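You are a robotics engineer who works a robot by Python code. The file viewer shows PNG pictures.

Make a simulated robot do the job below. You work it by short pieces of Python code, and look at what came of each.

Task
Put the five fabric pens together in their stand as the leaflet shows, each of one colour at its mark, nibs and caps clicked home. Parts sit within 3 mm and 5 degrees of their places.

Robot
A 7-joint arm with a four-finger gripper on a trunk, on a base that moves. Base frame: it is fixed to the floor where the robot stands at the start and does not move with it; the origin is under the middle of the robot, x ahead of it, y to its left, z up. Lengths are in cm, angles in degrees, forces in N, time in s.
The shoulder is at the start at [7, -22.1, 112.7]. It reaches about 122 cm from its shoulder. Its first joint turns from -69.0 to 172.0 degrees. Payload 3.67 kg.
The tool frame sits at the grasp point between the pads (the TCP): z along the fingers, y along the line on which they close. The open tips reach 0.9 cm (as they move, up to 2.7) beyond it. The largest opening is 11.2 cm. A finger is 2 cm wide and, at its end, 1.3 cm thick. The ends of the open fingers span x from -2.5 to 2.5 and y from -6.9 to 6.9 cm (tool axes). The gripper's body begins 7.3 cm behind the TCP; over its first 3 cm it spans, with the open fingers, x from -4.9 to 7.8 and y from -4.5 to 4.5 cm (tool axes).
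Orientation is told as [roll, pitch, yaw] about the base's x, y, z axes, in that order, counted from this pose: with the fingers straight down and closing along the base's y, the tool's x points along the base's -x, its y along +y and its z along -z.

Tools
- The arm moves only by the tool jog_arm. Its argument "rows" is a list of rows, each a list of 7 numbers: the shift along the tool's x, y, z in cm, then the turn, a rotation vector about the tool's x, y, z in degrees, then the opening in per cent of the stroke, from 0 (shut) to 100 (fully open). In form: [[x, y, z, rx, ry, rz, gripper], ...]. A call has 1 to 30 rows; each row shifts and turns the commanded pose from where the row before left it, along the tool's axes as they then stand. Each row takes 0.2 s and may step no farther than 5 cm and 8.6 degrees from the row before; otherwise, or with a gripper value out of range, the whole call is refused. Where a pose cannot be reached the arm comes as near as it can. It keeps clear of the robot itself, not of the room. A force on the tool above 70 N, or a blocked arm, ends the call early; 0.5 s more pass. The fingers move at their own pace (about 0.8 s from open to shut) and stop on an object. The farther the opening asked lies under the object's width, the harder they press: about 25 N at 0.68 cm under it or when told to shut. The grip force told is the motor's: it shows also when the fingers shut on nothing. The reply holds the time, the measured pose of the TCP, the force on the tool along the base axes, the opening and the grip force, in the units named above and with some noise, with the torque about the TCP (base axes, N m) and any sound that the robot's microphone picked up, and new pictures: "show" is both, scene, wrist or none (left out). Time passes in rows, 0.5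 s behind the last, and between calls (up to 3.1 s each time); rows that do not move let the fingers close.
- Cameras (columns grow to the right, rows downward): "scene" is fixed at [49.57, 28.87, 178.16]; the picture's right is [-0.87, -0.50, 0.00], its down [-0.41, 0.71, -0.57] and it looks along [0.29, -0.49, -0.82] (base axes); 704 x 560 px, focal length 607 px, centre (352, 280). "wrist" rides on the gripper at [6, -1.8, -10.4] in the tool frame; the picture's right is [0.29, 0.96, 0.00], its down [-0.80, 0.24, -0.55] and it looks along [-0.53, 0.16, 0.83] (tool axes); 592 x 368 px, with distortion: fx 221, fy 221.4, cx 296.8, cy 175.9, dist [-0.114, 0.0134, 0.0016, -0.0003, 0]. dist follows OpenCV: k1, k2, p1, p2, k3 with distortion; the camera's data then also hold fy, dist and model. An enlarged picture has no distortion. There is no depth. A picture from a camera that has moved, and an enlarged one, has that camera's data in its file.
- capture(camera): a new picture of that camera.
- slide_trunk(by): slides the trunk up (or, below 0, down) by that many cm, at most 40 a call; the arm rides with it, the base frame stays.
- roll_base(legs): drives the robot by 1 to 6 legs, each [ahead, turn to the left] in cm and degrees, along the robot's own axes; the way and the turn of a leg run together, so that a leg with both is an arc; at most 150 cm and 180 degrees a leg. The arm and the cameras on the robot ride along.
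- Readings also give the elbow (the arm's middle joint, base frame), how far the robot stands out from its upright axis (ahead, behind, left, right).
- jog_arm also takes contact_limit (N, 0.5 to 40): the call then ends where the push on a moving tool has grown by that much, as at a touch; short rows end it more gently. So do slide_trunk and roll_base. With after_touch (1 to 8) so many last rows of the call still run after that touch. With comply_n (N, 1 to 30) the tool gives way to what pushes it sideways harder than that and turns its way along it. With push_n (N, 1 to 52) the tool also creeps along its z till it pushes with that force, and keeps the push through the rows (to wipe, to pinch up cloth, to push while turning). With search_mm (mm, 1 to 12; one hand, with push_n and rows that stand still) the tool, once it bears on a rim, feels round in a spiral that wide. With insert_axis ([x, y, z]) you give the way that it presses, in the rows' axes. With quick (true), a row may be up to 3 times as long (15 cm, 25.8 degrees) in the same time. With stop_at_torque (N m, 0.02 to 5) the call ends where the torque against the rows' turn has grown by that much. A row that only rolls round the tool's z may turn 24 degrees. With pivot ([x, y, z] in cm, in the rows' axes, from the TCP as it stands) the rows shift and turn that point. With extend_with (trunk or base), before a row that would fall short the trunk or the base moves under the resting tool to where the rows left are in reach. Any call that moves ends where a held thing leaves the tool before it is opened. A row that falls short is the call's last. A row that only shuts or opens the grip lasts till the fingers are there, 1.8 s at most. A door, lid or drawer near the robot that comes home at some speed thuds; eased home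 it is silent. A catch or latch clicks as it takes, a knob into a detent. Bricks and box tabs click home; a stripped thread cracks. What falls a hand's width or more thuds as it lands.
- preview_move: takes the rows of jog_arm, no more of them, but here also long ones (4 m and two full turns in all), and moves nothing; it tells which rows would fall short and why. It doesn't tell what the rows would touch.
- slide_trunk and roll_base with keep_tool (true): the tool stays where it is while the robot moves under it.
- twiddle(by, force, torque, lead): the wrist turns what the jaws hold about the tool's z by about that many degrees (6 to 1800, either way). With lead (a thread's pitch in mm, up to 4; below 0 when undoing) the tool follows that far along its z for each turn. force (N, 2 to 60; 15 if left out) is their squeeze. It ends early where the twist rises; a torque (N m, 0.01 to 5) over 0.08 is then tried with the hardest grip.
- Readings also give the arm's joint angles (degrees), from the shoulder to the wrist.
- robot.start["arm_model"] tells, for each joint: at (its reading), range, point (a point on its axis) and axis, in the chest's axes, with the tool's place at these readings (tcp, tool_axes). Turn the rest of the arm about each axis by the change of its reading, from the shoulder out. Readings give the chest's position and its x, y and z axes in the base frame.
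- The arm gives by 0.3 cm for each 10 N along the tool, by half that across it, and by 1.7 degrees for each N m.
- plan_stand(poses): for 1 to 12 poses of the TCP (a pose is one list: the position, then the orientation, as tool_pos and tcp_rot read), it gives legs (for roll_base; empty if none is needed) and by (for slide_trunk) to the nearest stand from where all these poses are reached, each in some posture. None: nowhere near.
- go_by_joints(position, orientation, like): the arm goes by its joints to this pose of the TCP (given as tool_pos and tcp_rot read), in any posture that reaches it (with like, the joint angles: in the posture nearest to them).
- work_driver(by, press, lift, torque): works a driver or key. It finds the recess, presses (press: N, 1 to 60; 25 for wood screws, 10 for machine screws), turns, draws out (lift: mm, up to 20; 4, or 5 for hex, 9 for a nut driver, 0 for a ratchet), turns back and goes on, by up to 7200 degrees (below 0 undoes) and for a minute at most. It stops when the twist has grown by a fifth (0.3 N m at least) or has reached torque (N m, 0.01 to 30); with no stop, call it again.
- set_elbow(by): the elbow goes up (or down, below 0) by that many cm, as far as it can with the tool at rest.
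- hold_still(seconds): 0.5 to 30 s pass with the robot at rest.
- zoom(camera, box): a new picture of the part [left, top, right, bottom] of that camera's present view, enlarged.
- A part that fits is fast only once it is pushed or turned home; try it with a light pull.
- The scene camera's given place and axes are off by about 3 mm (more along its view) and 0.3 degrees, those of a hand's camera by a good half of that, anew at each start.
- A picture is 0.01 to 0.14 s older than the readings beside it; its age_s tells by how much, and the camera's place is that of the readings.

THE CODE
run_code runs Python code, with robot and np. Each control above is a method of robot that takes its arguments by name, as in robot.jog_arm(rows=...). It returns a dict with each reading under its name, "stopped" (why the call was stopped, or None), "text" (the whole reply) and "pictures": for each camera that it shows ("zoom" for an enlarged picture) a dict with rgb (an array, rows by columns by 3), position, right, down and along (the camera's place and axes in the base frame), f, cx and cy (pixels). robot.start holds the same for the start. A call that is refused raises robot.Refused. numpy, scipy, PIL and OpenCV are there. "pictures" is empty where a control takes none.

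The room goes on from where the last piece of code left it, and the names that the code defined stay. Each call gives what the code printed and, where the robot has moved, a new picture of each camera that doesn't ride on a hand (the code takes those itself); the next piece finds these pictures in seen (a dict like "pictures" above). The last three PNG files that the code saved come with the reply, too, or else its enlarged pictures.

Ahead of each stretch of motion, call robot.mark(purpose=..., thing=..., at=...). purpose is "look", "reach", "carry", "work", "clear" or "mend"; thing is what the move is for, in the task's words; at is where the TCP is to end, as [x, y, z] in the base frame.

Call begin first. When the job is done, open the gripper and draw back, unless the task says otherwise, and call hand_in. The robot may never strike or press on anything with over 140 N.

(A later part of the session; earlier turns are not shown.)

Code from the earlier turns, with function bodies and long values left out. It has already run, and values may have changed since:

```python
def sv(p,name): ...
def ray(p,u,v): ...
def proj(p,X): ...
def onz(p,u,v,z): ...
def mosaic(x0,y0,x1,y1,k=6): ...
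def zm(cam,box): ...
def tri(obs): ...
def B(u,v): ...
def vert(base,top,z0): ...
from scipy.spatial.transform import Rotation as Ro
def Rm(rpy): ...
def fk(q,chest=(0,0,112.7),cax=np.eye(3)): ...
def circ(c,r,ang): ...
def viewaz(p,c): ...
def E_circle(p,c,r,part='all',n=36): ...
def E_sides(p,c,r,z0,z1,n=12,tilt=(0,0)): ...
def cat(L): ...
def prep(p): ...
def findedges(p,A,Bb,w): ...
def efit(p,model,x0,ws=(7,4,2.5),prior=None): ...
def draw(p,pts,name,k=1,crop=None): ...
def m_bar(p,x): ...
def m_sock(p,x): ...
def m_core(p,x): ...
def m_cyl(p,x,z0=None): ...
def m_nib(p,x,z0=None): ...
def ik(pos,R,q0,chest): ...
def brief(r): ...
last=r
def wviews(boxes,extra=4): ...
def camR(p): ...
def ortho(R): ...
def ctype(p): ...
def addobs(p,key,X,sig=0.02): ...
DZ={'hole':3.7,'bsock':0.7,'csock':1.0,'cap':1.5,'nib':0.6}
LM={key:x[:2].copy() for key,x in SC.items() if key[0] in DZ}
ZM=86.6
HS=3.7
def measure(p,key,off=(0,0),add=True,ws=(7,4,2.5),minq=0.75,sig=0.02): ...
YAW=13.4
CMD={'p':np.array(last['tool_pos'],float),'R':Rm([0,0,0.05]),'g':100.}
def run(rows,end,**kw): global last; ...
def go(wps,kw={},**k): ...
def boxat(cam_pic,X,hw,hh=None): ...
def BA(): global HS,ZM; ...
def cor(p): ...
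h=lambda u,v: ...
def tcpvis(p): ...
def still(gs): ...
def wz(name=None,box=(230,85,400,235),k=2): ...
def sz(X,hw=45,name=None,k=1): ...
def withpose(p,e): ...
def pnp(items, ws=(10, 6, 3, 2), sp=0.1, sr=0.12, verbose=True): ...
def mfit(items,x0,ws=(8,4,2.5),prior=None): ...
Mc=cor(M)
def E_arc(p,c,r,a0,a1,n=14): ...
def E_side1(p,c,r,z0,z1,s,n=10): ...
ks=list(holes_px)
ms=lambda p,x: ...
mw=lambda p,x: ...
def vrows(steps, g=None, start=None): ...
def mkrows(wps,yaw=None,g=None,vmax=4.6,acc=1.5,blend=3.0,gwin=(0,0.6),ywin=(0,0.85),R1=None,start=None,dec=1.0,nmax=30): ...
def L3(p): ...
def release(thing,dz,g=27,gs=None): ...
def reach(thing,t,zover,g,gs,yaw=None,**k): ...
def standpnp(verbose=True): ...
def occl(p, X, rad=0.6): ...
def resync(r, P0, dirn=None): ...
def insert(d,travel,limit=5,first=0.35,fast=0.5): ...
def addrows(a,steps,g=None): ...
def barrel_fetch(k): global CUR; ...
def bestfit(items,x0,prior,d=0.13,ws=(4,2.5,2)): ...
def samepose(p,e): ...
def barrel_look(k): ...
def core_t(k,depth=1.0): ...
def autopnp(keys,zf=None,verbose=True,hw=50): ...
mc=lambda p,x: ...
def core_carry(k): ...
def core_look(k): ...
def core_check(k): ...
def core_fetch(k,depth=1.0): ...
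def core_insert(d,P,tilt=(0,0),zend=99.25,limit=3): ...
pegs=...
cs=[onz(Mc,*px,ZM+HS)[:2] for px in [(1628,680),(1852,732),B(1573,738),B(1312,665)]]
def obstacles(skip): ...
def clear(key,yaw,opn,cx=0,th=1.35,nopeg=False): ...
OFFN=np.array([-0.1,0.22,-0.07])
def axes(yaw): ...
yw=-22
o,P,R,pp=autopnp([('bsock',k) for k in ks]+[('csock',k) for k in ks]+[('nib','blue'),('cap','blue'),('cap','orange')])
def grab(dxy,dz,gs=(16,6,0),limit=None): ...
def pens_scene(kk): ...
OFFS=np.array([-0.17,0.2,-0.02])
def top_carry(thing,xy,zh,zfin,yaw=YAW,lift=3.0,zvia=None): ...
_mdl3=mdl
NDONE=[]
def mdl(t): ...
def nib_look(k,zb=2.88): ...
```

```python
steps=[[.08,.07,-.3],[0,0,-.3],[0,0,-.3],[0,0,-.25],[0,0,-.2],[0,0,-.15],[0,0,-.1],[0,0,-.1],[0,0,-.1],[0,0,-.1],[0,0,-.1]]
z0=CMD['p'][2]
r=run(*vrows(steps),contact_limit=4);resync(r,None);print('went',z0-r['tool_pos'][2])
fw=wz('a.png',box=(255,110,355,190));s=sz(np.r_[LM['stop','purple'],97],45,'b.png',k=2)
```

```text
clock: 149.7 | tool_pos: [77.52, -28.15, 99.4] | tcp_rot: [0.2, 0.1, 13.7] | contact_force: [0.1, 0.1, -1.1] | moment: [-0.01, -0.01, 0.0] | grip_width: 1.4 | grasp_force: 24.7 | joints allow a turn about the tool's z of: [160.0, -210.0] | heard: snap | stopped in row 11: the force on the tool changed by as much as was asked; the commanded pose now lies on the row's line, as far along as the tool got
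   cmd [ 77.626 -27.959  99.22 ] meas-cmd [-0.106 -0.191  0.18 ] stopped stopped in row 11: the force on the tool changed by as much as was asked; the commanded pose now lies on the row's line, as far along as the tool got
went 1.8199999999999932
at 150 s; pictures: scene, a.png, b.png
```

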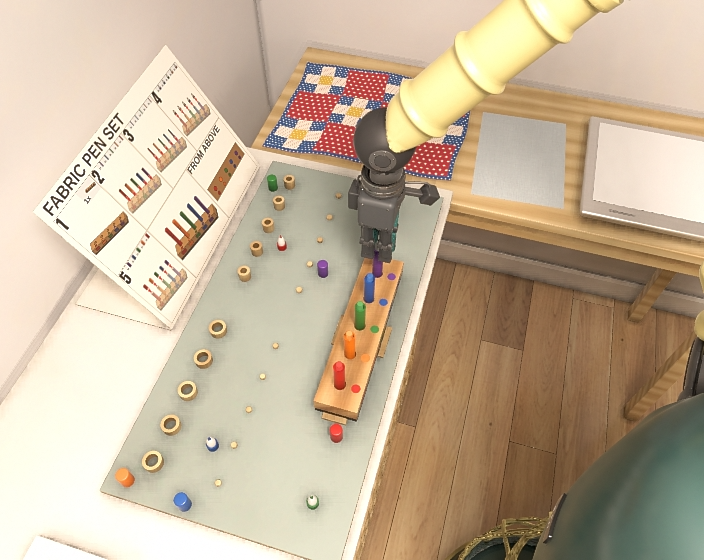

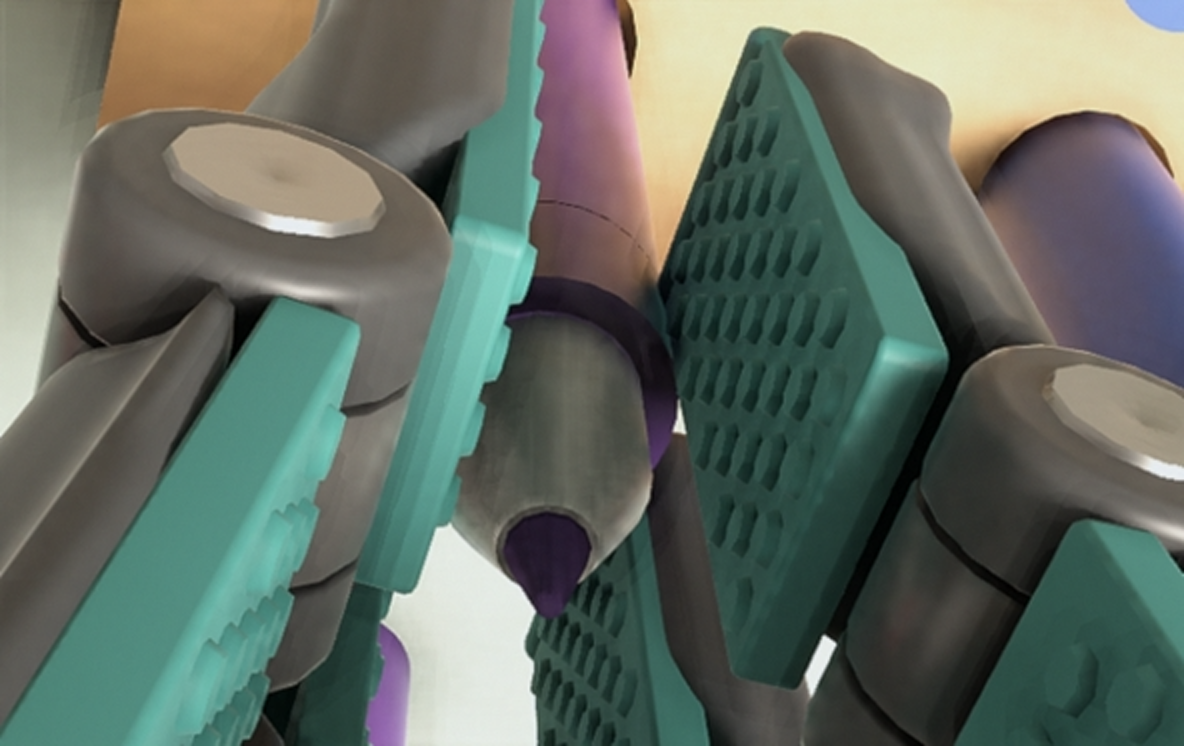

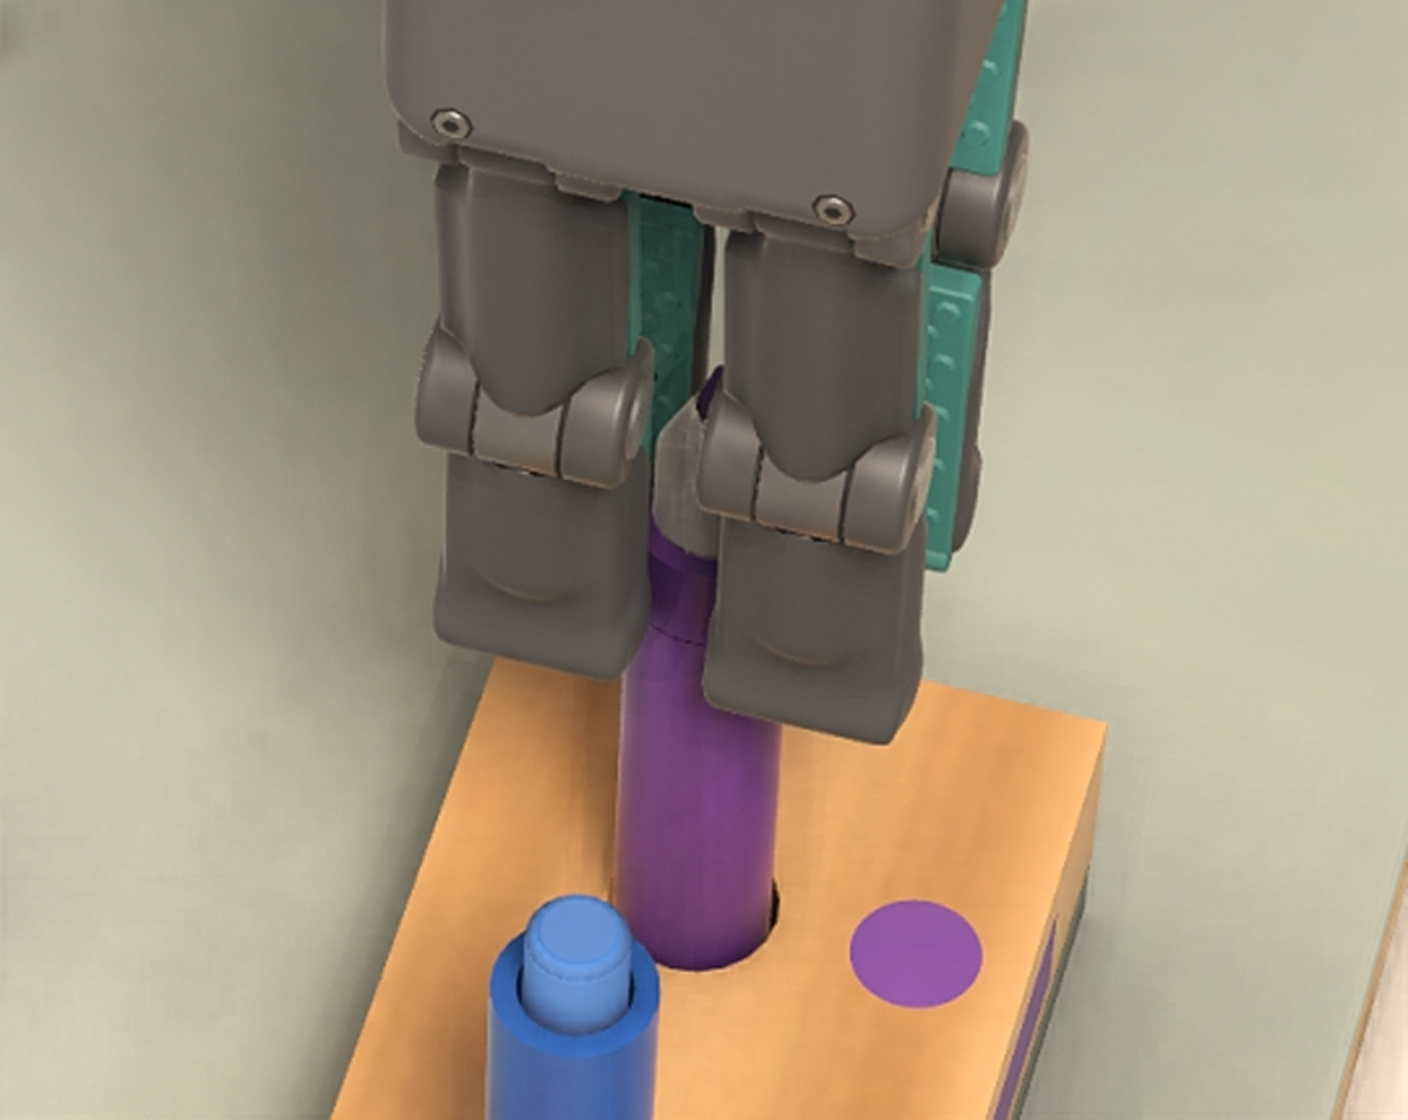

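```python
robot.mark(purpose='work',thing='purple nib',at=L3(CMD['p']+[0,0,.5]))
r=run(*vrows([[0,0,.25],[0,0,.25]]))
fw=wz('a.png',box=(255,110,355,190),k=1);s=sz(np.r_[LM['stop','purple'],97],45,'b.png',k=1)
```

```text
clock: 150.3 | tool_pos: [77.55, -28.03, 99.87] | tcp_rot: [0.2, 0.0, 13.7] | contact_force: [-0.4, -0.8, -0.3] | moment: [0.01, 0.01, -0.03] | grip_width: 1.4 | grasp_force: 24.6 | joints allow a turn about the tool's z of: [160.0, -210.0]
   cmd [ 77.626 -27.959  99.88 ] meas-cmd [-0.076 -0.071 -0.01 ] stopped None
at 150 s; pictures: scene, a.png, b.png
```

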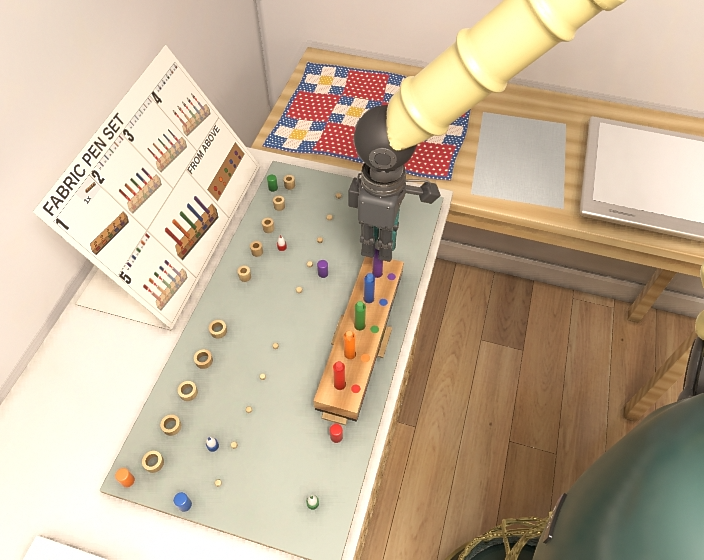

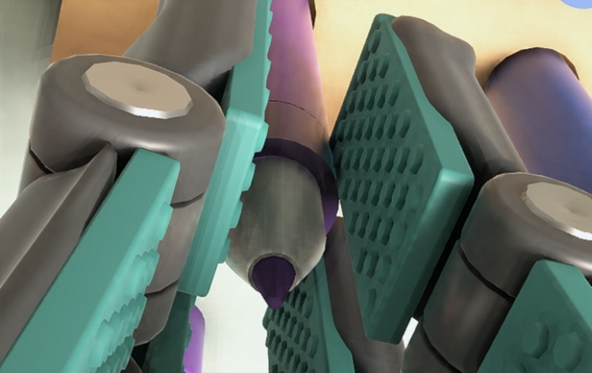

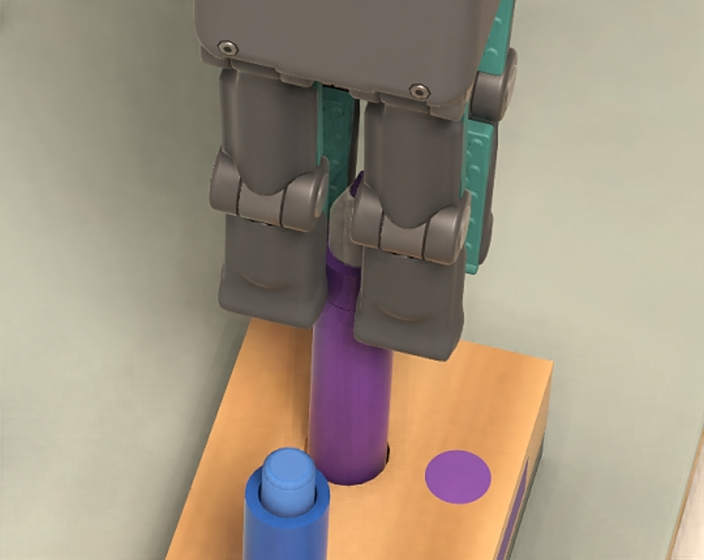

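```python
PENH={k:97.65 for k in ks};CAPD=[]
def world_obs(skip=()):
    O=[]
    for k in ks:
        if ('pen',k) not in skip: O.append((LM['hole',k],1.0,PENH[k],'pen '+k))
        O+=[(LM['bsock',k],1.45,ZM+1.4,'bsock'),(LM['csock',k],1.11,ZM+2,'csock')]
        if k not in NDONE and ('nib',k) not in skip: O.append((LM['nib',k],.9,ZM+3.6,'nib '+k))
        if k not in CAPD and ('cap',k) not in skip: O.append((LM['cap',k],.98,ZM+3,'cap '+k))
    O+=[(p,.5,ZM+.45,'peg') for p in pegs]
    for i in range(4):
        for t in np.linspace(0,1,40): O.append((cs[i]*(1-t)+cs[(i+1)%4]*t,0,ZM+HS,'stand'))
    return O
def pathcheck(rows,end,skip=(),below=2.65):
    O=world_obs(skip);C=np.array([o[0] for o in O]);rad=np.array([o[1] for o in O]);top=np.array([o[2] for o in O]);worst=(99,)
    Pp=end['P'];Rs=end['Rs']
    for i in range(len(Pp)-1):
        for t in np.linspace(0,1,8):
            p=Pp[i]*(1-t)+Pp[i+1]*t;R=Rs[i+1] if t>.5 else Rs[i];hw=max(rows[i][6]*.112,1.4)/2
            rel=np.abs((C-p[:2])@R[:2,:2])
            for (hx,hy,zb) in[(2.55,hw+1.35,below),(2.7,hw+2.1,-1.3),(7.8,4.5,-7.3)]:
                dh=np.hypot(np.maximum(rel[:,0]-hx,0),np.maximum(rel[:,1]-hy,0))-rad
                dd=np.maximum(dh,p[2]-zb-top);j=dd.argmin()
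                if dd[j]<worst[0]: worst=(round(float(dd[j]),2),O[j][3],i,len(Pp)-1)
    print('   least clearance',worst);return worst[0]
def setdown_release(thing,dz=4.3,g=26,down=.48):
    robot.mark(purpose='clear',thing=thing,at=L3(CMD['p']+[0,0,dz-down]))
    r1,e1=vrows([[0,0,-down*.62],[0,0,-down*.38],[0,0,0]]);st=dict(e1);st['g']=g
    rows,end=mkrows([e1['p']+[0,0,dz]],start=st,dec=1.5)
    return run(r1+still([16,g])+rows,end)
def small_reach(key,yaw,ztip,zvia,g=26,dxy=(0,0),via=None,blend=None,skip=(),go_=True):
    t=np.r_[LM[key]+dxy,ZM+ztip+2.62]-OFFN
    rows,end=mkrows((via or [])+[[t[0],t[1],zvia],t+[0,0,.3]],g=g,yaw=yaw,blend=blend or [(8,min(7,zvia-t[2]-2.6))],ywin=(0.1,0.8))
    c=pathcheck(rows,end,skip=(key,)+tuple(skip));assert c>0.25
    if go_:
        robot.mark(purpose='reach',thing=key[1]+' '+key[0],at=L3([t[0],t[1],ZM+(2.9 if key[0]=='nib' else 4.2)]))
        run(*addrows((rows,end),[[0,0,-.2],[0,0,-.1]]))
def small_look(key):
    keys=[('bsock',k) for k in ks]+[('csock',k) for k in ks]+[('nib',k) for k in ks if k not in NDONE]+[('cap',k) for k in ks if k not in CAPD]+[('peg',i) for i in range(10)]+[('dot',k) for k in ks if k!='orange']
    o,P,R,pp=autopnp(keys)
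    fw=samepose(wz(),o[0]);x,q=mfit([(fw,mdl(key[0]))],LM[key],ws=(8,4,2));v=R.T@(np.r_[x,ZM]-P);print(q,x-LM[key],'in tool',v)
    draw(fw,mdl(key[0])(fw,x)[0],'a.png',k=1)
    return x,P,R
DZ['peg']=.25
for i,p in enumerate(pegs):
    x,q=mfit([(Mc,lambda p,x:cat([E_circle(p,[x[0],x[1],ZM],x[2],'near',24),E_circle(p,[x[0],x[1],ZM+x[3]],x[2],'far',24)]))],np.r_[p,.5,.42],prior=[1,1,.1,.1]);LM['peg',i]=x[:2]
print('peg',x,q);PR,PH=x[2],x[3]
_mdl4=mdl
def mdl(t):
    if t=='peg': return lambda p,x:cat([E_circle(p,[x[0],x[1],ZM],PR,'near',24),E_circle(p,[x[0],x[1],ZM+PH],PR,'far',24)])
    return _mdl4(t)
setdown_release('purple nib');NDONE.append('purple');PENH['purple']=100.15
OFFN=np.array([-0.17,0.25,0.0])
small_reach(('nib','blue'),30,1.3,100.5)
x,P,R=small_look(('nib','blue'))
```

```text
peg [80.408 15.366  0.434  0.581] [0.88]
clock: 152.9 | tool_pos: [77.61, -28.14, 103.89] | tcp_rot: [-0.1, -0.2, 13.7] | contact_force: [0.0, -0.8, 0.2] | moment: [0.01, -0.01, -0.01] | grip_width: 2.96 | grasp_force: 0.1 | joints allow a turn about the tool's z of: [150.0, -210.0]
   cmd [ 77.626 -27.959 103.7  ] meas-cmd [-0.016 -0.181  0.19 ] stopped None
   least clearance (0.52, 'pen purple', 2, 14)
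clock: 156.5 | tool_pos: [84.76, 10.94, 91.12] | tcp_rot: [0.0, 0.1, 30.2] | contact_force: [-0.8, -0.3, -0.5] | moment: [0.0, -0.03, 0.01] | grip_width: 2.96 | grasp_force: 0.1 | joints allow a turn about the tool's z of: [30.0, -220.0]
   cmd [84.82  10.955 90.941] meas-cmd [-0.06  -0.015  0.179] stopped None
Traceback (most recent call last):
  File "code47", line 55, in <module>
    x,P,R=small_look(('nib','blue'))
          ~~~~~~~~~~^^^^^^^^^^^^^^^^
  File "code47", line 40, in small_look
    o,P,R,pp=autopnp(keys)
             ~~~~~~~^^^^^^
  File "code31", line 7, in autopnp
    if verbose: print([a[0]+':'+a[1][:3] for a in used])
                                ~~~~^^^^
TypeError: 'int' object is not subscriptable
at 157 s; pictures: scene, 329_zoom.png, 330_zoom.png, 331_zoom.png
```

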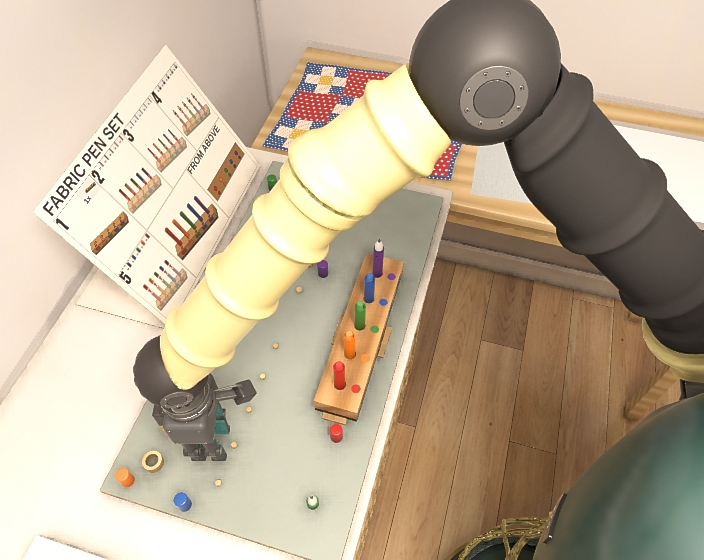

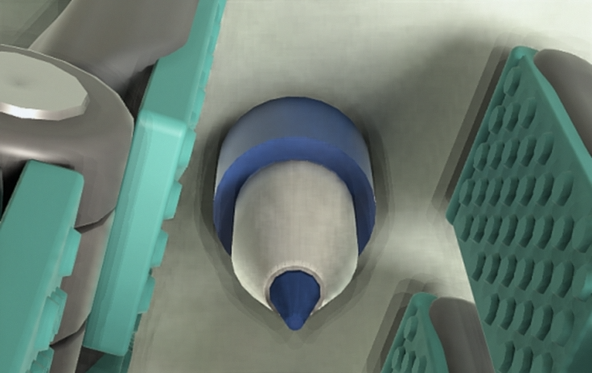

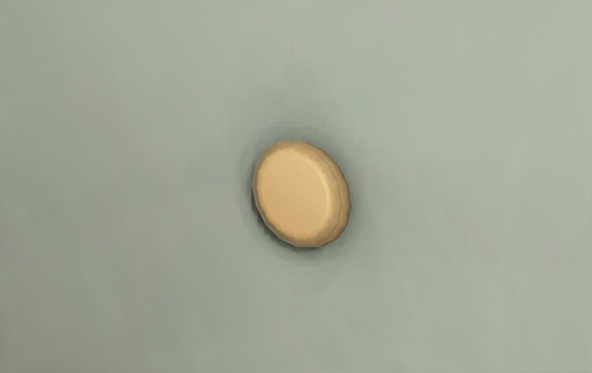

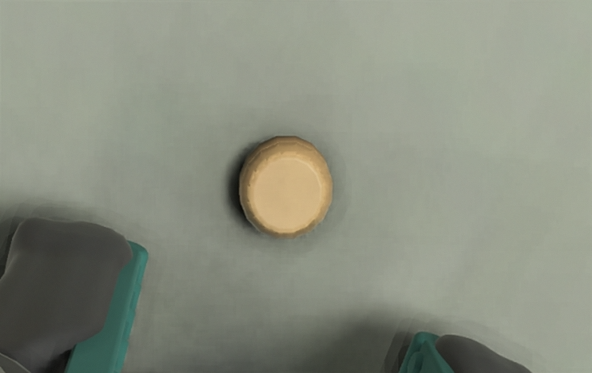

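```python
def autopnp(keys,zf=None,verbose=True,hw=50):
    w=robot.capture(camera='wrist')['pictures']['wrist'];wc=cor(w);items=[];used=[]
    for key in keys:
        X=np.r_[LM[key],ZM+(HS if key[0] in('hole','dot') else DZ[key[0]])];u,v=proj(wc,X)[0]
        if np.dot(X-wc['position'],wc['along'])>0.45*np.linalg.norm(X-wc['position']) and 20<u<572 and 14<v<205 and not occl(wc,X): items.append((zm('wrist',boxat(w,X,hw)),[key]));used.append(key)
    if verbose: print([a[0]+':'+str(a[1])[:3] for a in used])
    return pnp(items,verbose=verbose,ws=(14,8,4,2))
x,P,R=small_look(('nib','blue'))
def nib_grab(k,x,P,R,yaw):
    want=np.r_[x,ZM]-R@np.array([-.03,-.02,2.9]);dd=want-P;print('   correction',dd)
    assert np.linalg.norm(dd[:2])<0.4
    r=grab(dd[:2]*.8,-dd[2]);assert 1.3<r['grip_width']<1.5
    zo=P[2]+dd[2]-CMD['p'][2];CMD['p'][2]+=zo*0.7
    pens_scene([k])
    top_carry(k+' nib',(LM['ctop',k]+LM['stop',k])/2,101.2,99.45,yaw=yaw)
    return nib_look(k)
OFFS=np.array([-0.2,0.17,-0.02])
d,hz=nib_grab('blue',x,P,R,30)
```

```text
['bsock:pur', 'bsock:red', 'nib:blu', 'peg:7', 'peg:8']
pnp e [-0.014  0.017  0.105  0.045  0.238  0.033] med 0.3 inl 165 / 200 | tcp [84.581 11.274 91.026] off [-0.239  0.32   0.085] rot err [-0.108  0.122  0.424]
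[0.9] [ 0.008 -0.013] in tool [-0.035 -0.108  4.005]
   correction [ 0.047 -0.075 -1.105]
clock: 158.5 | tool_pos: [84.76, 10.93, 89.87] | tcp_rot: [0.0, 0.1, 30.3] | contact_force: [0.7, -0.3, 0.9] | mean force: [0.08, 0.1, -0.02] | moment: [0.03, 0.02, -0.04] | grip_width: 1.38 | grasp_force: 24.9 | joints allow a turn about the tool's z of: [30.0, -220.0]
   cmd [84.857 10.894 89.837] meas-cmd [-0.097  0.036  0.033] stopped None
blue mouth-hole [ 0.008 -0.047] [1.0] core-mouth [-0.021  0.018] 97.48676687139785 [1.0]
clock: 162.4 | tool_pos: [76.07, -22.77, 101.17] | tcp_rot: [0.0, 0.1, 30.3] | contact_force: [0.4, 0.4, 0.5] | moment: [-0.01, 0.02, -0.03] | grip_width: 1.38 | grasp_force: 25.1 | joints allow a turn about the tool's z of: [160.0, -200.0]
   cmd [ 76.315 -22.617 101.22 ] meas-cmd [-0.245 -0.153 -0.05 ] stopped None
tcp [ 76.082 -22.481 101.184] off [-0.232  0.136 -0.036] rot [-0.122  0.     0.392]
nib [0.52] in tool [-0.04  -0.006  2.873] rim shift [-0.007  0.004] [0.96] nib rel core [ 0.02  -0.037] over rim 1.7615503112679818
at 162 s; pictures: scene, b.png, a.png
```

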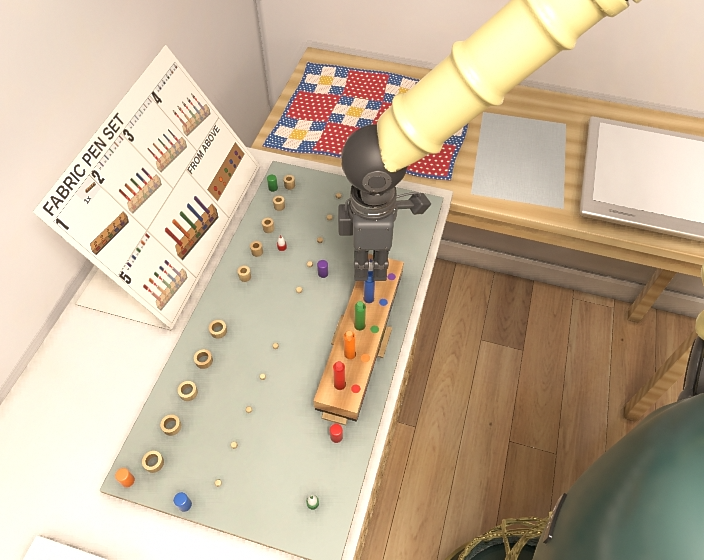

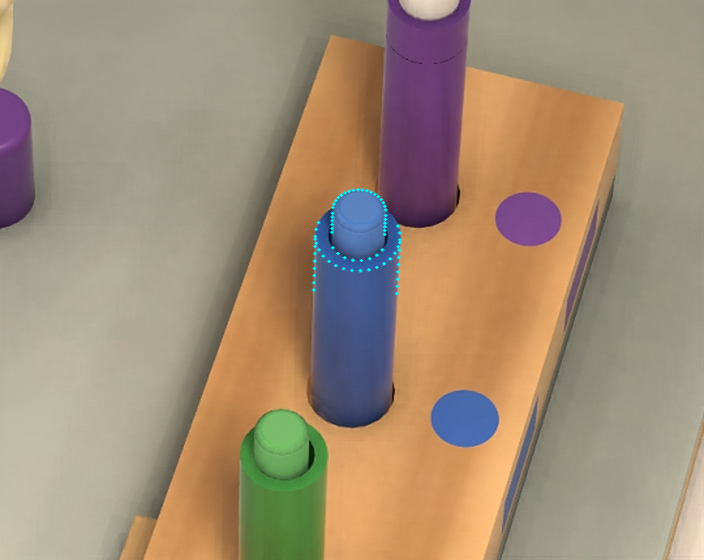

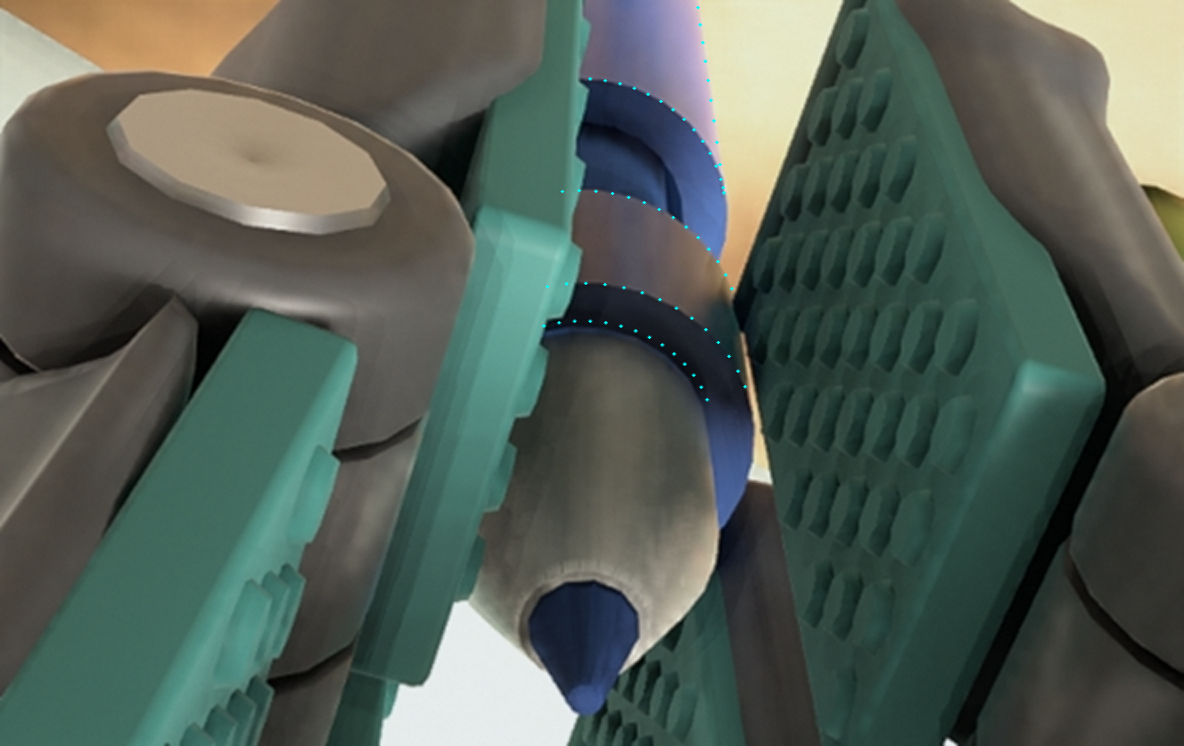

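```python
def press(thing,d,travel,limit=5,pull=True):
    robot.mark(purpose='work',thing=thing,at=L3(CMD['p']-[0,0,travel]))
    rem=travel-.3-.35;n=int(np.ceil(rem/.36))
    steps=[[d[0],d[1],-.3]]+[[0,0,-rem/n]]*n+[[0,0,-.2],[0,0,-.15]]+[[0,0,-.1]]*4
    z0=CMD['p'][2]
    r=run(*vrows(steps),contact_limit=limit);resync(r,None);print('   went',round(z0-r['tool_pos'][2],2),'of',round(travel,2))
    ok='heard' in r['text'] and ('snap' in r['text'] or 'click' in r['text'])
    if ok and pull: run(*vrows([[0,0,.25],[0,0,.25]]))
    fw=wz('a.png',box=(255,110,355,190),k=1);s=sz(CMD['p']-[0,0,3],45,'b.png',k=1)
    return ok
print(press('blue nib',d*.8,hz))
```

```text
clock: 164.9 | tool_pos: [76.2, -22.75, 99.4] | tcp_rot: [0.0, 0.1, 30.3] | contact_force: [-0.3, 0.8, -0.8] | moment: [0.03, 0.02, 0.0] | grip_width: 1.38 | grasp_force: 24.6 | joints allow a turn about the tool's z of: [160.0, -200.0] | heard: snap | stopped in row 10: the force on the tool changed by as much as was asked; the commanded pose now lies on the row's line, as far along as the tool got
   cmd [ 76.298 -22.588  99.058] meas-cmd [-0.098 -0.162  0.342] stopped stopped in row 10: the force on the tool changed by as much as was asked; the commanded pose now lies on the row's line, as far along as the tool got
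   went 1.82 of 1.76
clock: 165.8 | tool_pos: [76.26, -22.75, 99.93] | tcp_rot: [0.1, 0.1, 30.3] | contact_force: [0.0, 0.4, 0.0] | moment: [0.04, 0.0, -0.02] | grip_width: 1.38 | grasp_force: 25.0 | joints allow a turn about the tool's z of: [160.0, -200.0]
   cmd [ 76.298 -22.588  99.88 ] meas-cmd [-0.038 -0.162  0.05 ] stopped None
True
at 166 s; pictures: scene, a.png, b.png
```

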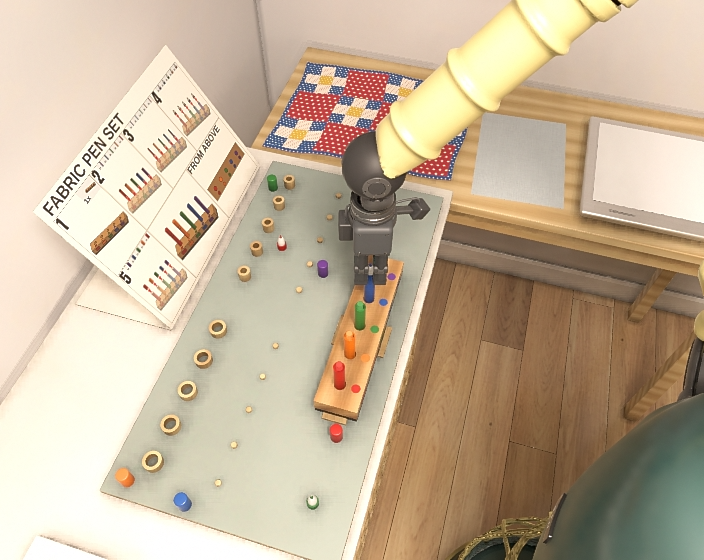

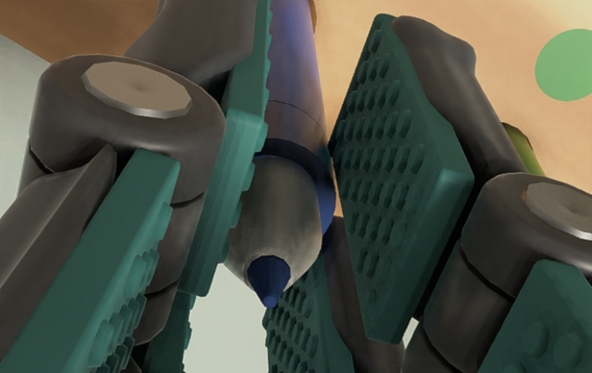

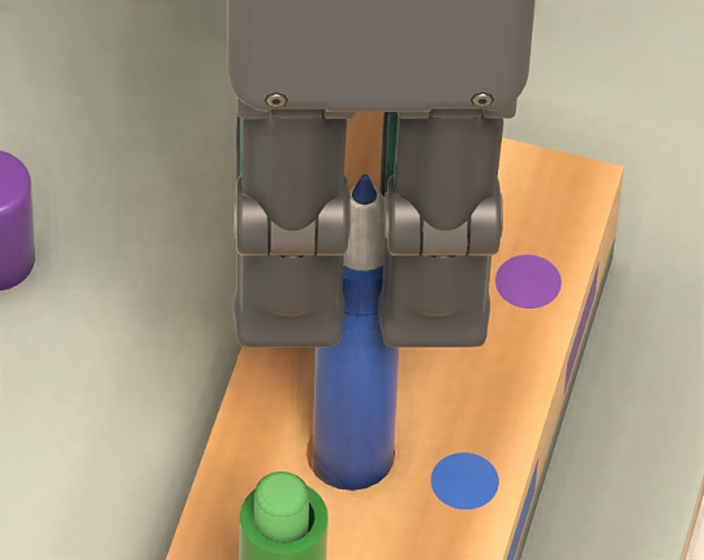

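```python
def top_carry(thing,xy,zh,zfin,yaw=YAW,lift=3.0,zvia=None):
    k,t_=thing.split()
    t=np.r_[xy,zh]-OFFS;p0=CMD['p'];zv=zvia or zh+2.0
    a=mkrows([[p0[0],p0[1],zv],t+[0,0,2.8],t+[0,0,.4]],blend=[(zv-p0[2]-lift,7),(5,1.5)],yaw=yaw,ywin=(0.2,0.8))
    assert pathcheck(*a,skip=((t_,k),),below=2.65)>0.05
    robot.mark(purpose='carry',thing=thing,at=L3([*xy,zfin]))
    run(*addrows(a,[[0,0,-.25],[0,0,-.15]]))
setdown_release('blue nib');NDONE.append('blue');PENH['blue']=100.15
OFFN=np.array([-0.21,0.26,0.04])
small_reach(('nib','green'),30,1.3,102.5)
x,P,R=small_look(('nib','green'))
d,hz=nib_grab('green',x,P,R,30)
```

```text
clock: 168.5 | tool_pos: [76.14, -22.55, 103.96] | tcp_rot: [0.1, 0.0, 30.3] | contact_force: [-0.1, -0.4, -0.1] | moment: [0.03, 0.01, 0.03] | grip_width: 2.93 | grasp_force: 0.0 | joints allow a turn about the tool's z of: [150.0, -200.0]
   cmd [ 76.298 -22.588 103.7  ] meas-cmd [-0.158  0.038  0.26 ] stopped None
   least clearance (0.73, 'pen blue', 2, 14)
clock: 171.9 | tool_pos: [66.91, 10.34, 90.97] | tcp_rot: [0.1, 0.1, 30.3] | contact_force: [0.7, -0.6, 0.7] | moment: [-0.02, 0.02, 0.04] | grip_width: 2.93 | grasp_force: 0.1 | joints allow a turn about the tool's z of: [0.0, -240.0]
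   cmd [67.009 10.458 90.901] meas-cmd [-0.099 -0.118  0.069] stopped None
['nib:gre', 'cap:red', 'peg:6']
pnp e [ 0.105 -0.021  0.093 -0.221 -0.094 -0.186] med 0.35 inl 96 / 128 | tcp [66.708 10.558 90.914] off [-0.301  0.101  0.013] rot err [-0.05  -0.223  0.431]
[0.88] [ 0.    -0.005] in tool [-0.146  0.097  3.893]
   correction [ 0.044  0.159 -0.993]
clock: 174.0 | tool_pos: [66.92, 10.45, 90.13] | tcp_rot: [0.1, 0.0, 30.3] | contact_force: [0.1, 0.2, 0.2] | mean force: [-0.07, -0.2, 0.08] | moment: [-0.01, 0.0, 0.01] | grip_width: 1.45 | grasp_force: 24.4 | joints allow a turn about the tool's z of: [0.0, -240.0]
   cmd [67.044 10.585 89.908] meas-cmd [-0.124 -0.135  0.222] stopped None
green mouth-hole [-0.049  0.01 ] [0.03] core-mouth [0.008 0.01 ] 97.4279085631084 [0.16]
   least clearance (1.32, 'pen green', 12, 13)
clock: 177.3 | tool_pos: [74.83, -17.28, 101.39] | tcp_rot: [0.1, 0.1, 30.3] | contact_force: [0.0, -0.3, -0.5] | moment: [-0.01, -0.01, -0.01] | grip_width: 1.45 | grasp_force: 24.6 | joints allow a turn about the tool's z of: [140.0, -210.0]
   cmd [ 74.951 -17.121 101.22 ] meas-cmd [-0.121 -0.159  0.17 ] stopped None
tcp [ 74.786 -17.024 101.269] off [-0.165  0.097  0.049] rot [-0.307  0.347  0.386]
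nib [0.57] in tool [-0.068  0.009  2.868] rim shift [0.045 0.065] [0.96] nib rel core [ 0.036 -0.098] over rim 1.8507362628021724
at 177 s; pictures: scene, b.png, a.png
```

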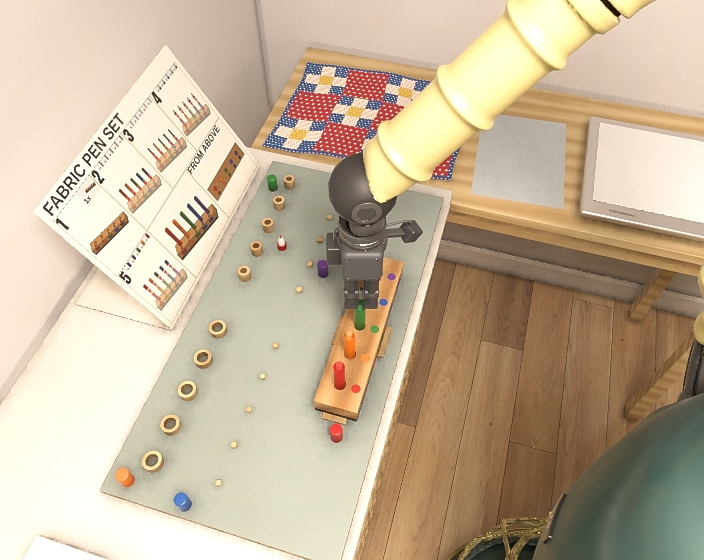

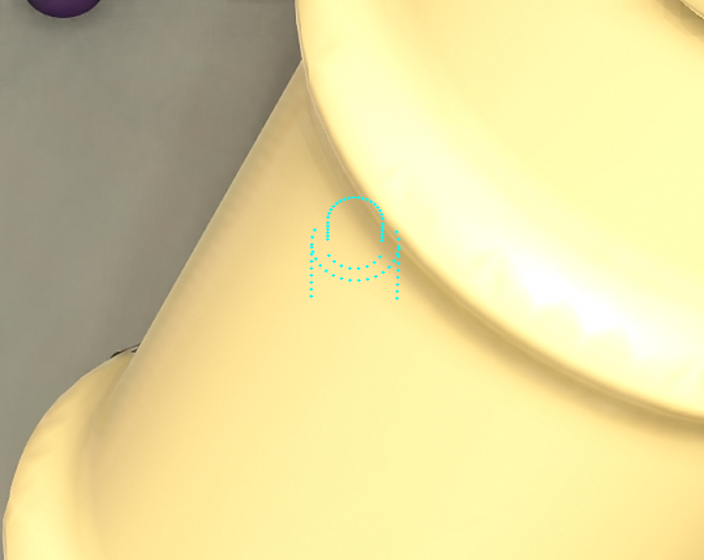

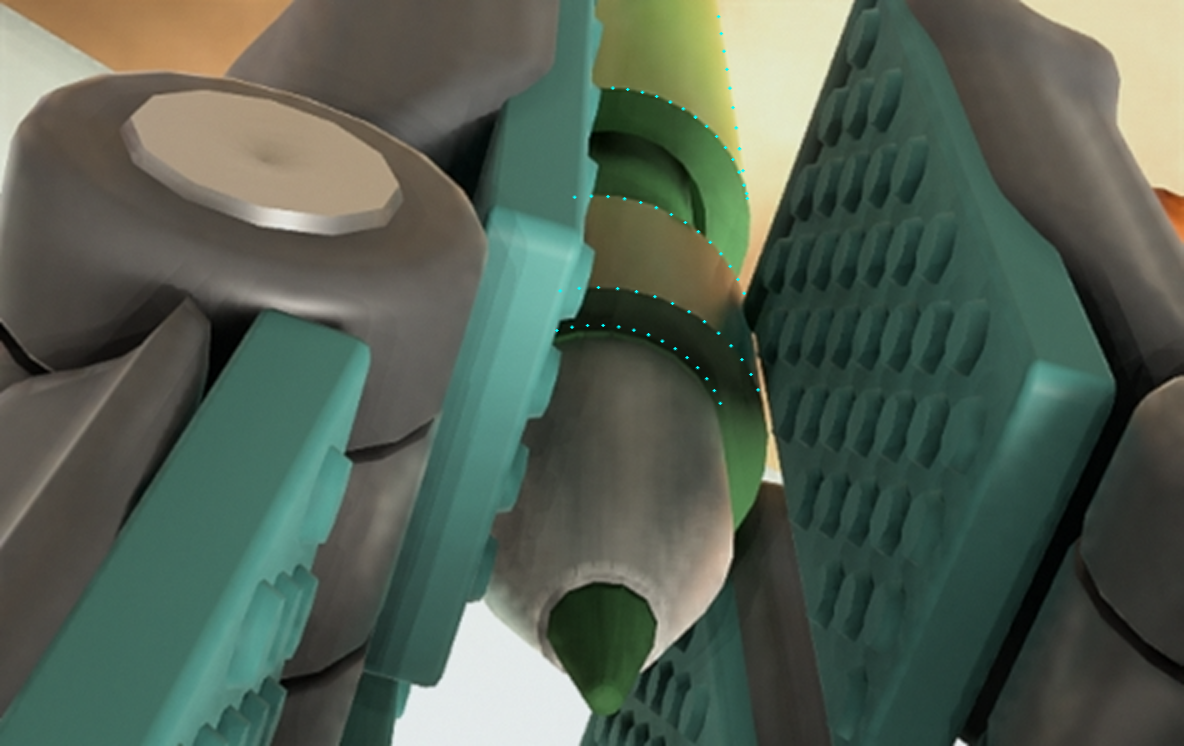

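```python
_ps=pens_scene
def pens_scene(kk):
    for k in kk:
        s=sz(np.r_[LM['hole',k],ZM+8],45);prep(s);s=cor(s)
        mb=lambda p,x:cat([E_arc(p,[x[0],x[1],96.55],.89,-110,110,20),E_sides(p,[x[0],x[1],96.55],.89,94.5,96.4,8)])
        xb,qb=mfit([(s,mb)],LM['stop',k],ws=(5,3,2))
        mt=lambda p,x:cat([E_circle(p,x,.555,'far'),E_sides(p,x,.555,96.7,x[2]-.1,6),E_arc(p,[x[0],x[1],96.55],.6,-60,60,8)])
        xt,qt=mfit([(s,mt)],np.r_[xb,97.45],ws=(6,3,2),prior=[.05,.05,.3])
        print(k,'mouth-hole',xb-LM['hole',k],qb,'core-mouth',xt[:2]-xb,xt[2],qt)
        if qb[0]>.65 and qt[0]>.65: LM['stop',k]=xb;LM['ctop',k]=xt[:2]
print(press('green nib',np.array([-.015,.09]),hz))
```

```text
clock: 179.8 | tool_pos: [74.79, -17.19, 99.58] | tcp_rot: [0.1, 0.0, 30.3] | contact_force: [-0.3, -1.0, -0.1] | moment: [0.0, 0.01, 0.0] | grip_width: 1.45 | grasp_force: 24.6 | joints allow a turn about the tool's z of: [140.0, -210.0] | heard: snap | stopped in row 10: the force on the tool changed by as much as was asked; the commanded pose now lies on the row's line, as far along as the tool got
   cmd [ 74.936 -17.031  98.969] meas-cmd [-0.146 -0.159  0.611] stopped stopped in row 10: the force on the tool changed by as much as was asked; the commanded pose now lies on the row's line, as far along as the tool got
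   went 1.64 of 1.85
clock: 180.4 | tool_pos: [74.86, -17.13, 100.04] | tcp_rot: [0.1, 0.0, 30.3] | contact_force: [0.0, -0.3, 0.3] | moment: [0.03, -0.03, 0.01] | grip_width: 1.45 | grasp_force: 24.6 | joints allow a turn about the tool's z of: [140.0, -210.0]
   cmd [ 74.936 -17.031 100.06 ] meas-cmd [-0.076 -0.099 -0.02 ] stopped None
True
at 180 s; pictures: scene, a.png, b.png
```

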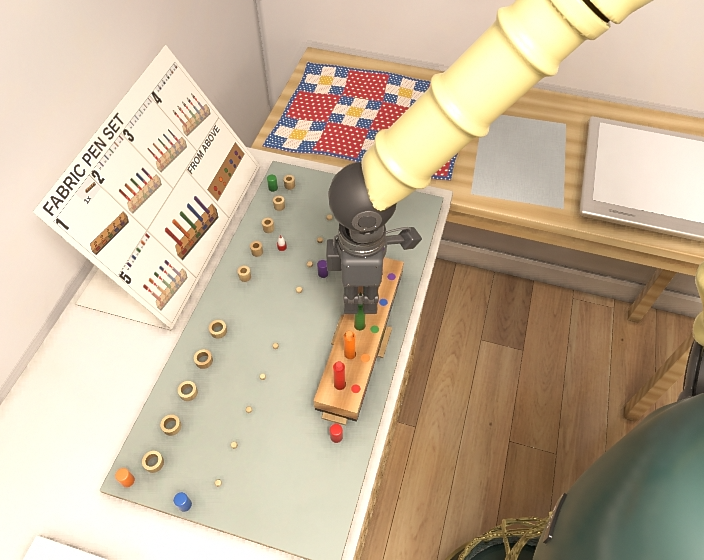

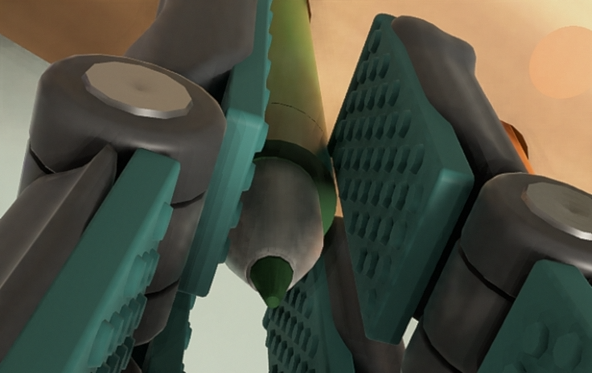

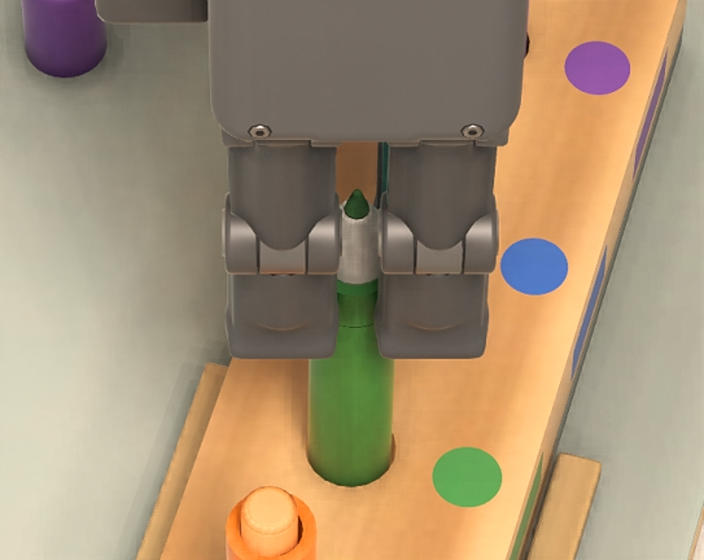

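```python
def top_carry(thing,xy,zh,zfin,yaw=YAW,lift=3.0,zvia=None):
    k,t_=thing.split()
    t=np.r_[xy,zh]-OFFS;p0=CMD['p']
    for up in(2.8,3.4,4.0,4.6,5.2,6):
        zv=zh+up-.8
        a=mkrows([[p0[0],p0[1],zv],t+[0,0,up],t+[0,0,.4]],blend=[(zv-p0[2]-lift,7),(5,min(up-1.3,2.2))],yaw=yaw,ywin=(0.2,0.8))
        Pp=a[1]['P'];i0=int(np.argmax(Pp[:,2]>p0[2]+lift))
        sub=dict(a[1]);sub['P']=Pp[i0:];sub['Rs']=a[1]['Rs'][i0:]
        if pathcheck(a[0][i0:],sub,skip=((t_,k),('pen',k)),below=2.65+(0.3 if t_=='nib' else 1.6))>0.9: break
    else: raise Exception('no path')
    robot.mark(purpose='carry',thing=thing,at=L3([*xy,zfin]))
    run(*addrows(a,[[0,0,-.25],[0,0,-.15]]))
setdown_release('green nib',dz=4.5);NDONE.append('green');PENH['green']=100.15
OFFN=np.array([-0.2,0.24,0.0])
small_reach(('nib','orange'),30,1.3,104)
x,P,R=small_look(('nib','orange'))
d,hz=nib_grab('orange',x,P,R,30)
```

```text
clock: 183.3 | tool_pos: [74.66, -17.13, 104.07] | tcp_rot: [0.0, 0.0, 30.3] | contact_force: [-0.3, -0.2, 0.3] | moment: [0.01, 0.02, 0.02] | grip_width: 2.91 | grasp_force: 0.0 | joints allow a turn about the tool's z of: [140.0, -210.0]
   cmd [ 74.936 -17.031 104.08 ] meas-cmd [-0.276 -0.099 -0.01 ] stopped None
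   least clearance (1.25, 'pen purple', 4, 14)
clock: 187.0 | tool_pos: [91.74, -48.43, 90.9] | tcp_rot: [0.0, 0.0, 30.3] | contact_force: [0.5, -0.1, 0.3] | moment: [0.0, -0.01, -0.01] | grip_width: 2.91 | grasp_force: 0.0 | joints allow a turn about the tool's z of: [270.0, -170.0]
   cmd [ 91.846 -48.3    90.941] meas-cmd [-0.106 -0.13  -0.041] stopped None
['nib:ora']
pnp e [-0.113  0.046 -0.601 -0.034  0.019  0.025] med 0.31 inl 18 / 52 | tcp [ 91.398 -48.54   91.287] off [-0.449 -0.241  0.346] rot err [-0.192  0.07   0.356]
[0.37] [-0.041  0.024] in tool [-0.446  0.34   4.264]
   correction [ 0.176  0.517 -1.366]
Traceback (most recent call last):
  File "code52", line 18, in <module>
    d,hz=nib_grab('orange',x,P,R,30)
         ~~~~~~~~^^^^^^^^^^^^^^^^^^^
  File "code48", line 12, in nib_grab
    assert np.linalg.norm(dd[:2])<0.4
           ^^^^^^^^^^^^^^^^^^^^^^^^^^
AssertionError
at 187 s; pictures: scene, a.png
```

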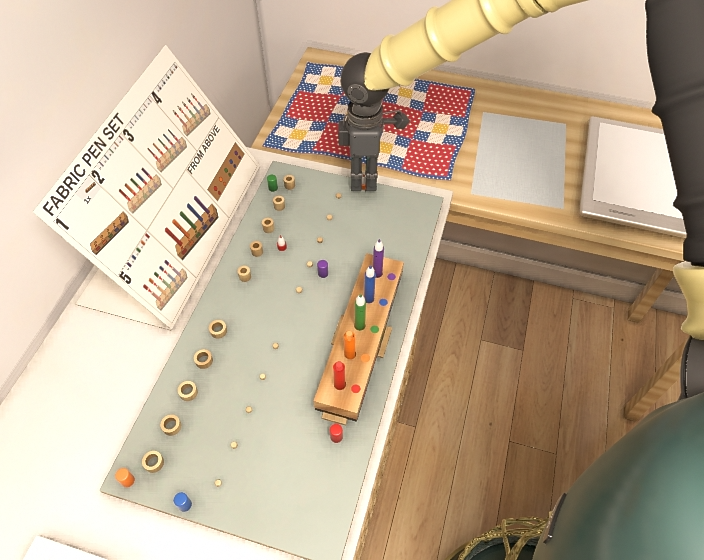

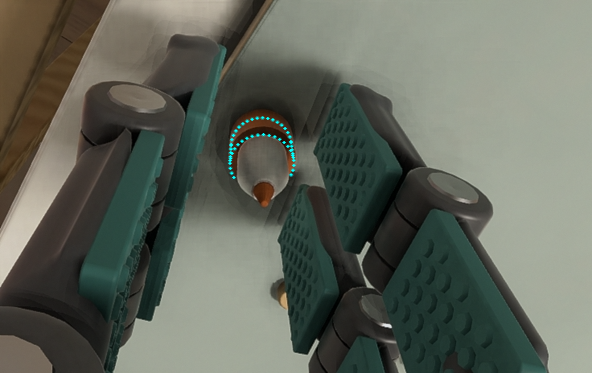

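```python
def direct_look(key):
    fw=wz();prep(fw);fw=cor(fw);fw['pnp']=1;P,R=tcpvis(fw)
    zz=(last['tool_pos'][2]+CMD['p'][2])/2;fw['position']=fw['position']+[0,0,zz-P[2]];P,R=tcpvis(fw)
    x,q=bestfit([(fw,mdl(key[0]))],LM[key],prior=[1,1],d=.15,ws=(5,3,2));print(q,'P',P,x-LM[key],'in tool',R.T@(np.r_[x,ZM]-P))
    draw(fw,mdl(key[0])(fw,x)[0],'a.png',k=2,crop=(150,50,400,260));return x,P,R
x,P,R=direct_look(('nib','orange'))
```

```text
[0.98] P [ 91.514 -48.257  90.921] [-0.183  0.02 ] in tool [-0.078  0.224  3.898]
at 187 s; pictures: a.png
```

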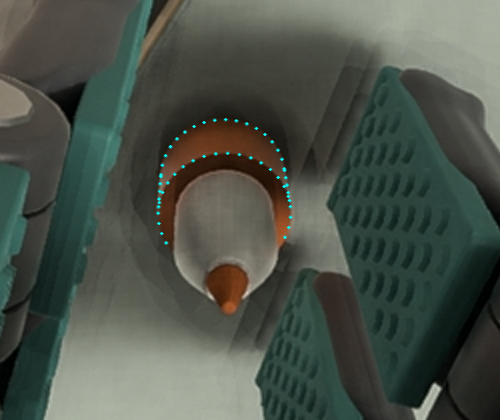

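```python
d,hz=nib_grab('orange',x,P,R,30)
```

```text
correction [-0.083  0.231 -0.999]
clock: 188.9 | tool_pos: [91.61, -48.22, 89.95] | tcp_rot: [0.1, 0.0, 30.3] | contact_force: [0.1, 0.0, 0.3] | mean force: [-0.16, 0.2, -0.08] | moment: [-0.02, 0.02, -0.02] | grip_width: 1.39 | grasp_force: 25.0 | joints allow a turn about the tool's z of: [270.0, -170.0]
   cmd [ 91.78  -48.115  89.942] meas-cmd [-0.17  -0.105  0.008] stopped None
orange mouth-hole [0.063 0.061] [0.97] core-mouth [0.024 0.01 ] 97.32490535060377 [0.82]
   least clearance (0.53, 'pen green', 11, 14)
   least clearance (0.84, 'pen green', 11, 14)
   least clearance (1.16, 'pen green', 11, 14)
clock: 193.0 | tool_pos: [73.69, -11.78, 101.25] | tcp_rot: [0.1, 0.0, 30.3] | contact_force: [-0.7, 1.0, -0.3] | moment: [0.01, -0.02, 0.0] | grip_width: 1.36 | grasp_force: 24.5 | joints allow a turn about the tool's z of: [120.0, -220.0]
   cmd [ 73.751 -11.624 101.22 ] meas-cmd [-0.061 -0.156  0.03 ] stopped None
tcp [ 73.488 -11.567 101.241] off [-0.262  0.057  0.021] rot [0.05  0.028 0.397]
nib [0.6] in tool [-0.068  0.01   2.876] rim shift [ 0.003 -0.022] [0.96] nib rel core [-0.025 -0.057] over rim 1.8149016216923144
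at 193 s; pictures: scene, a.png
```

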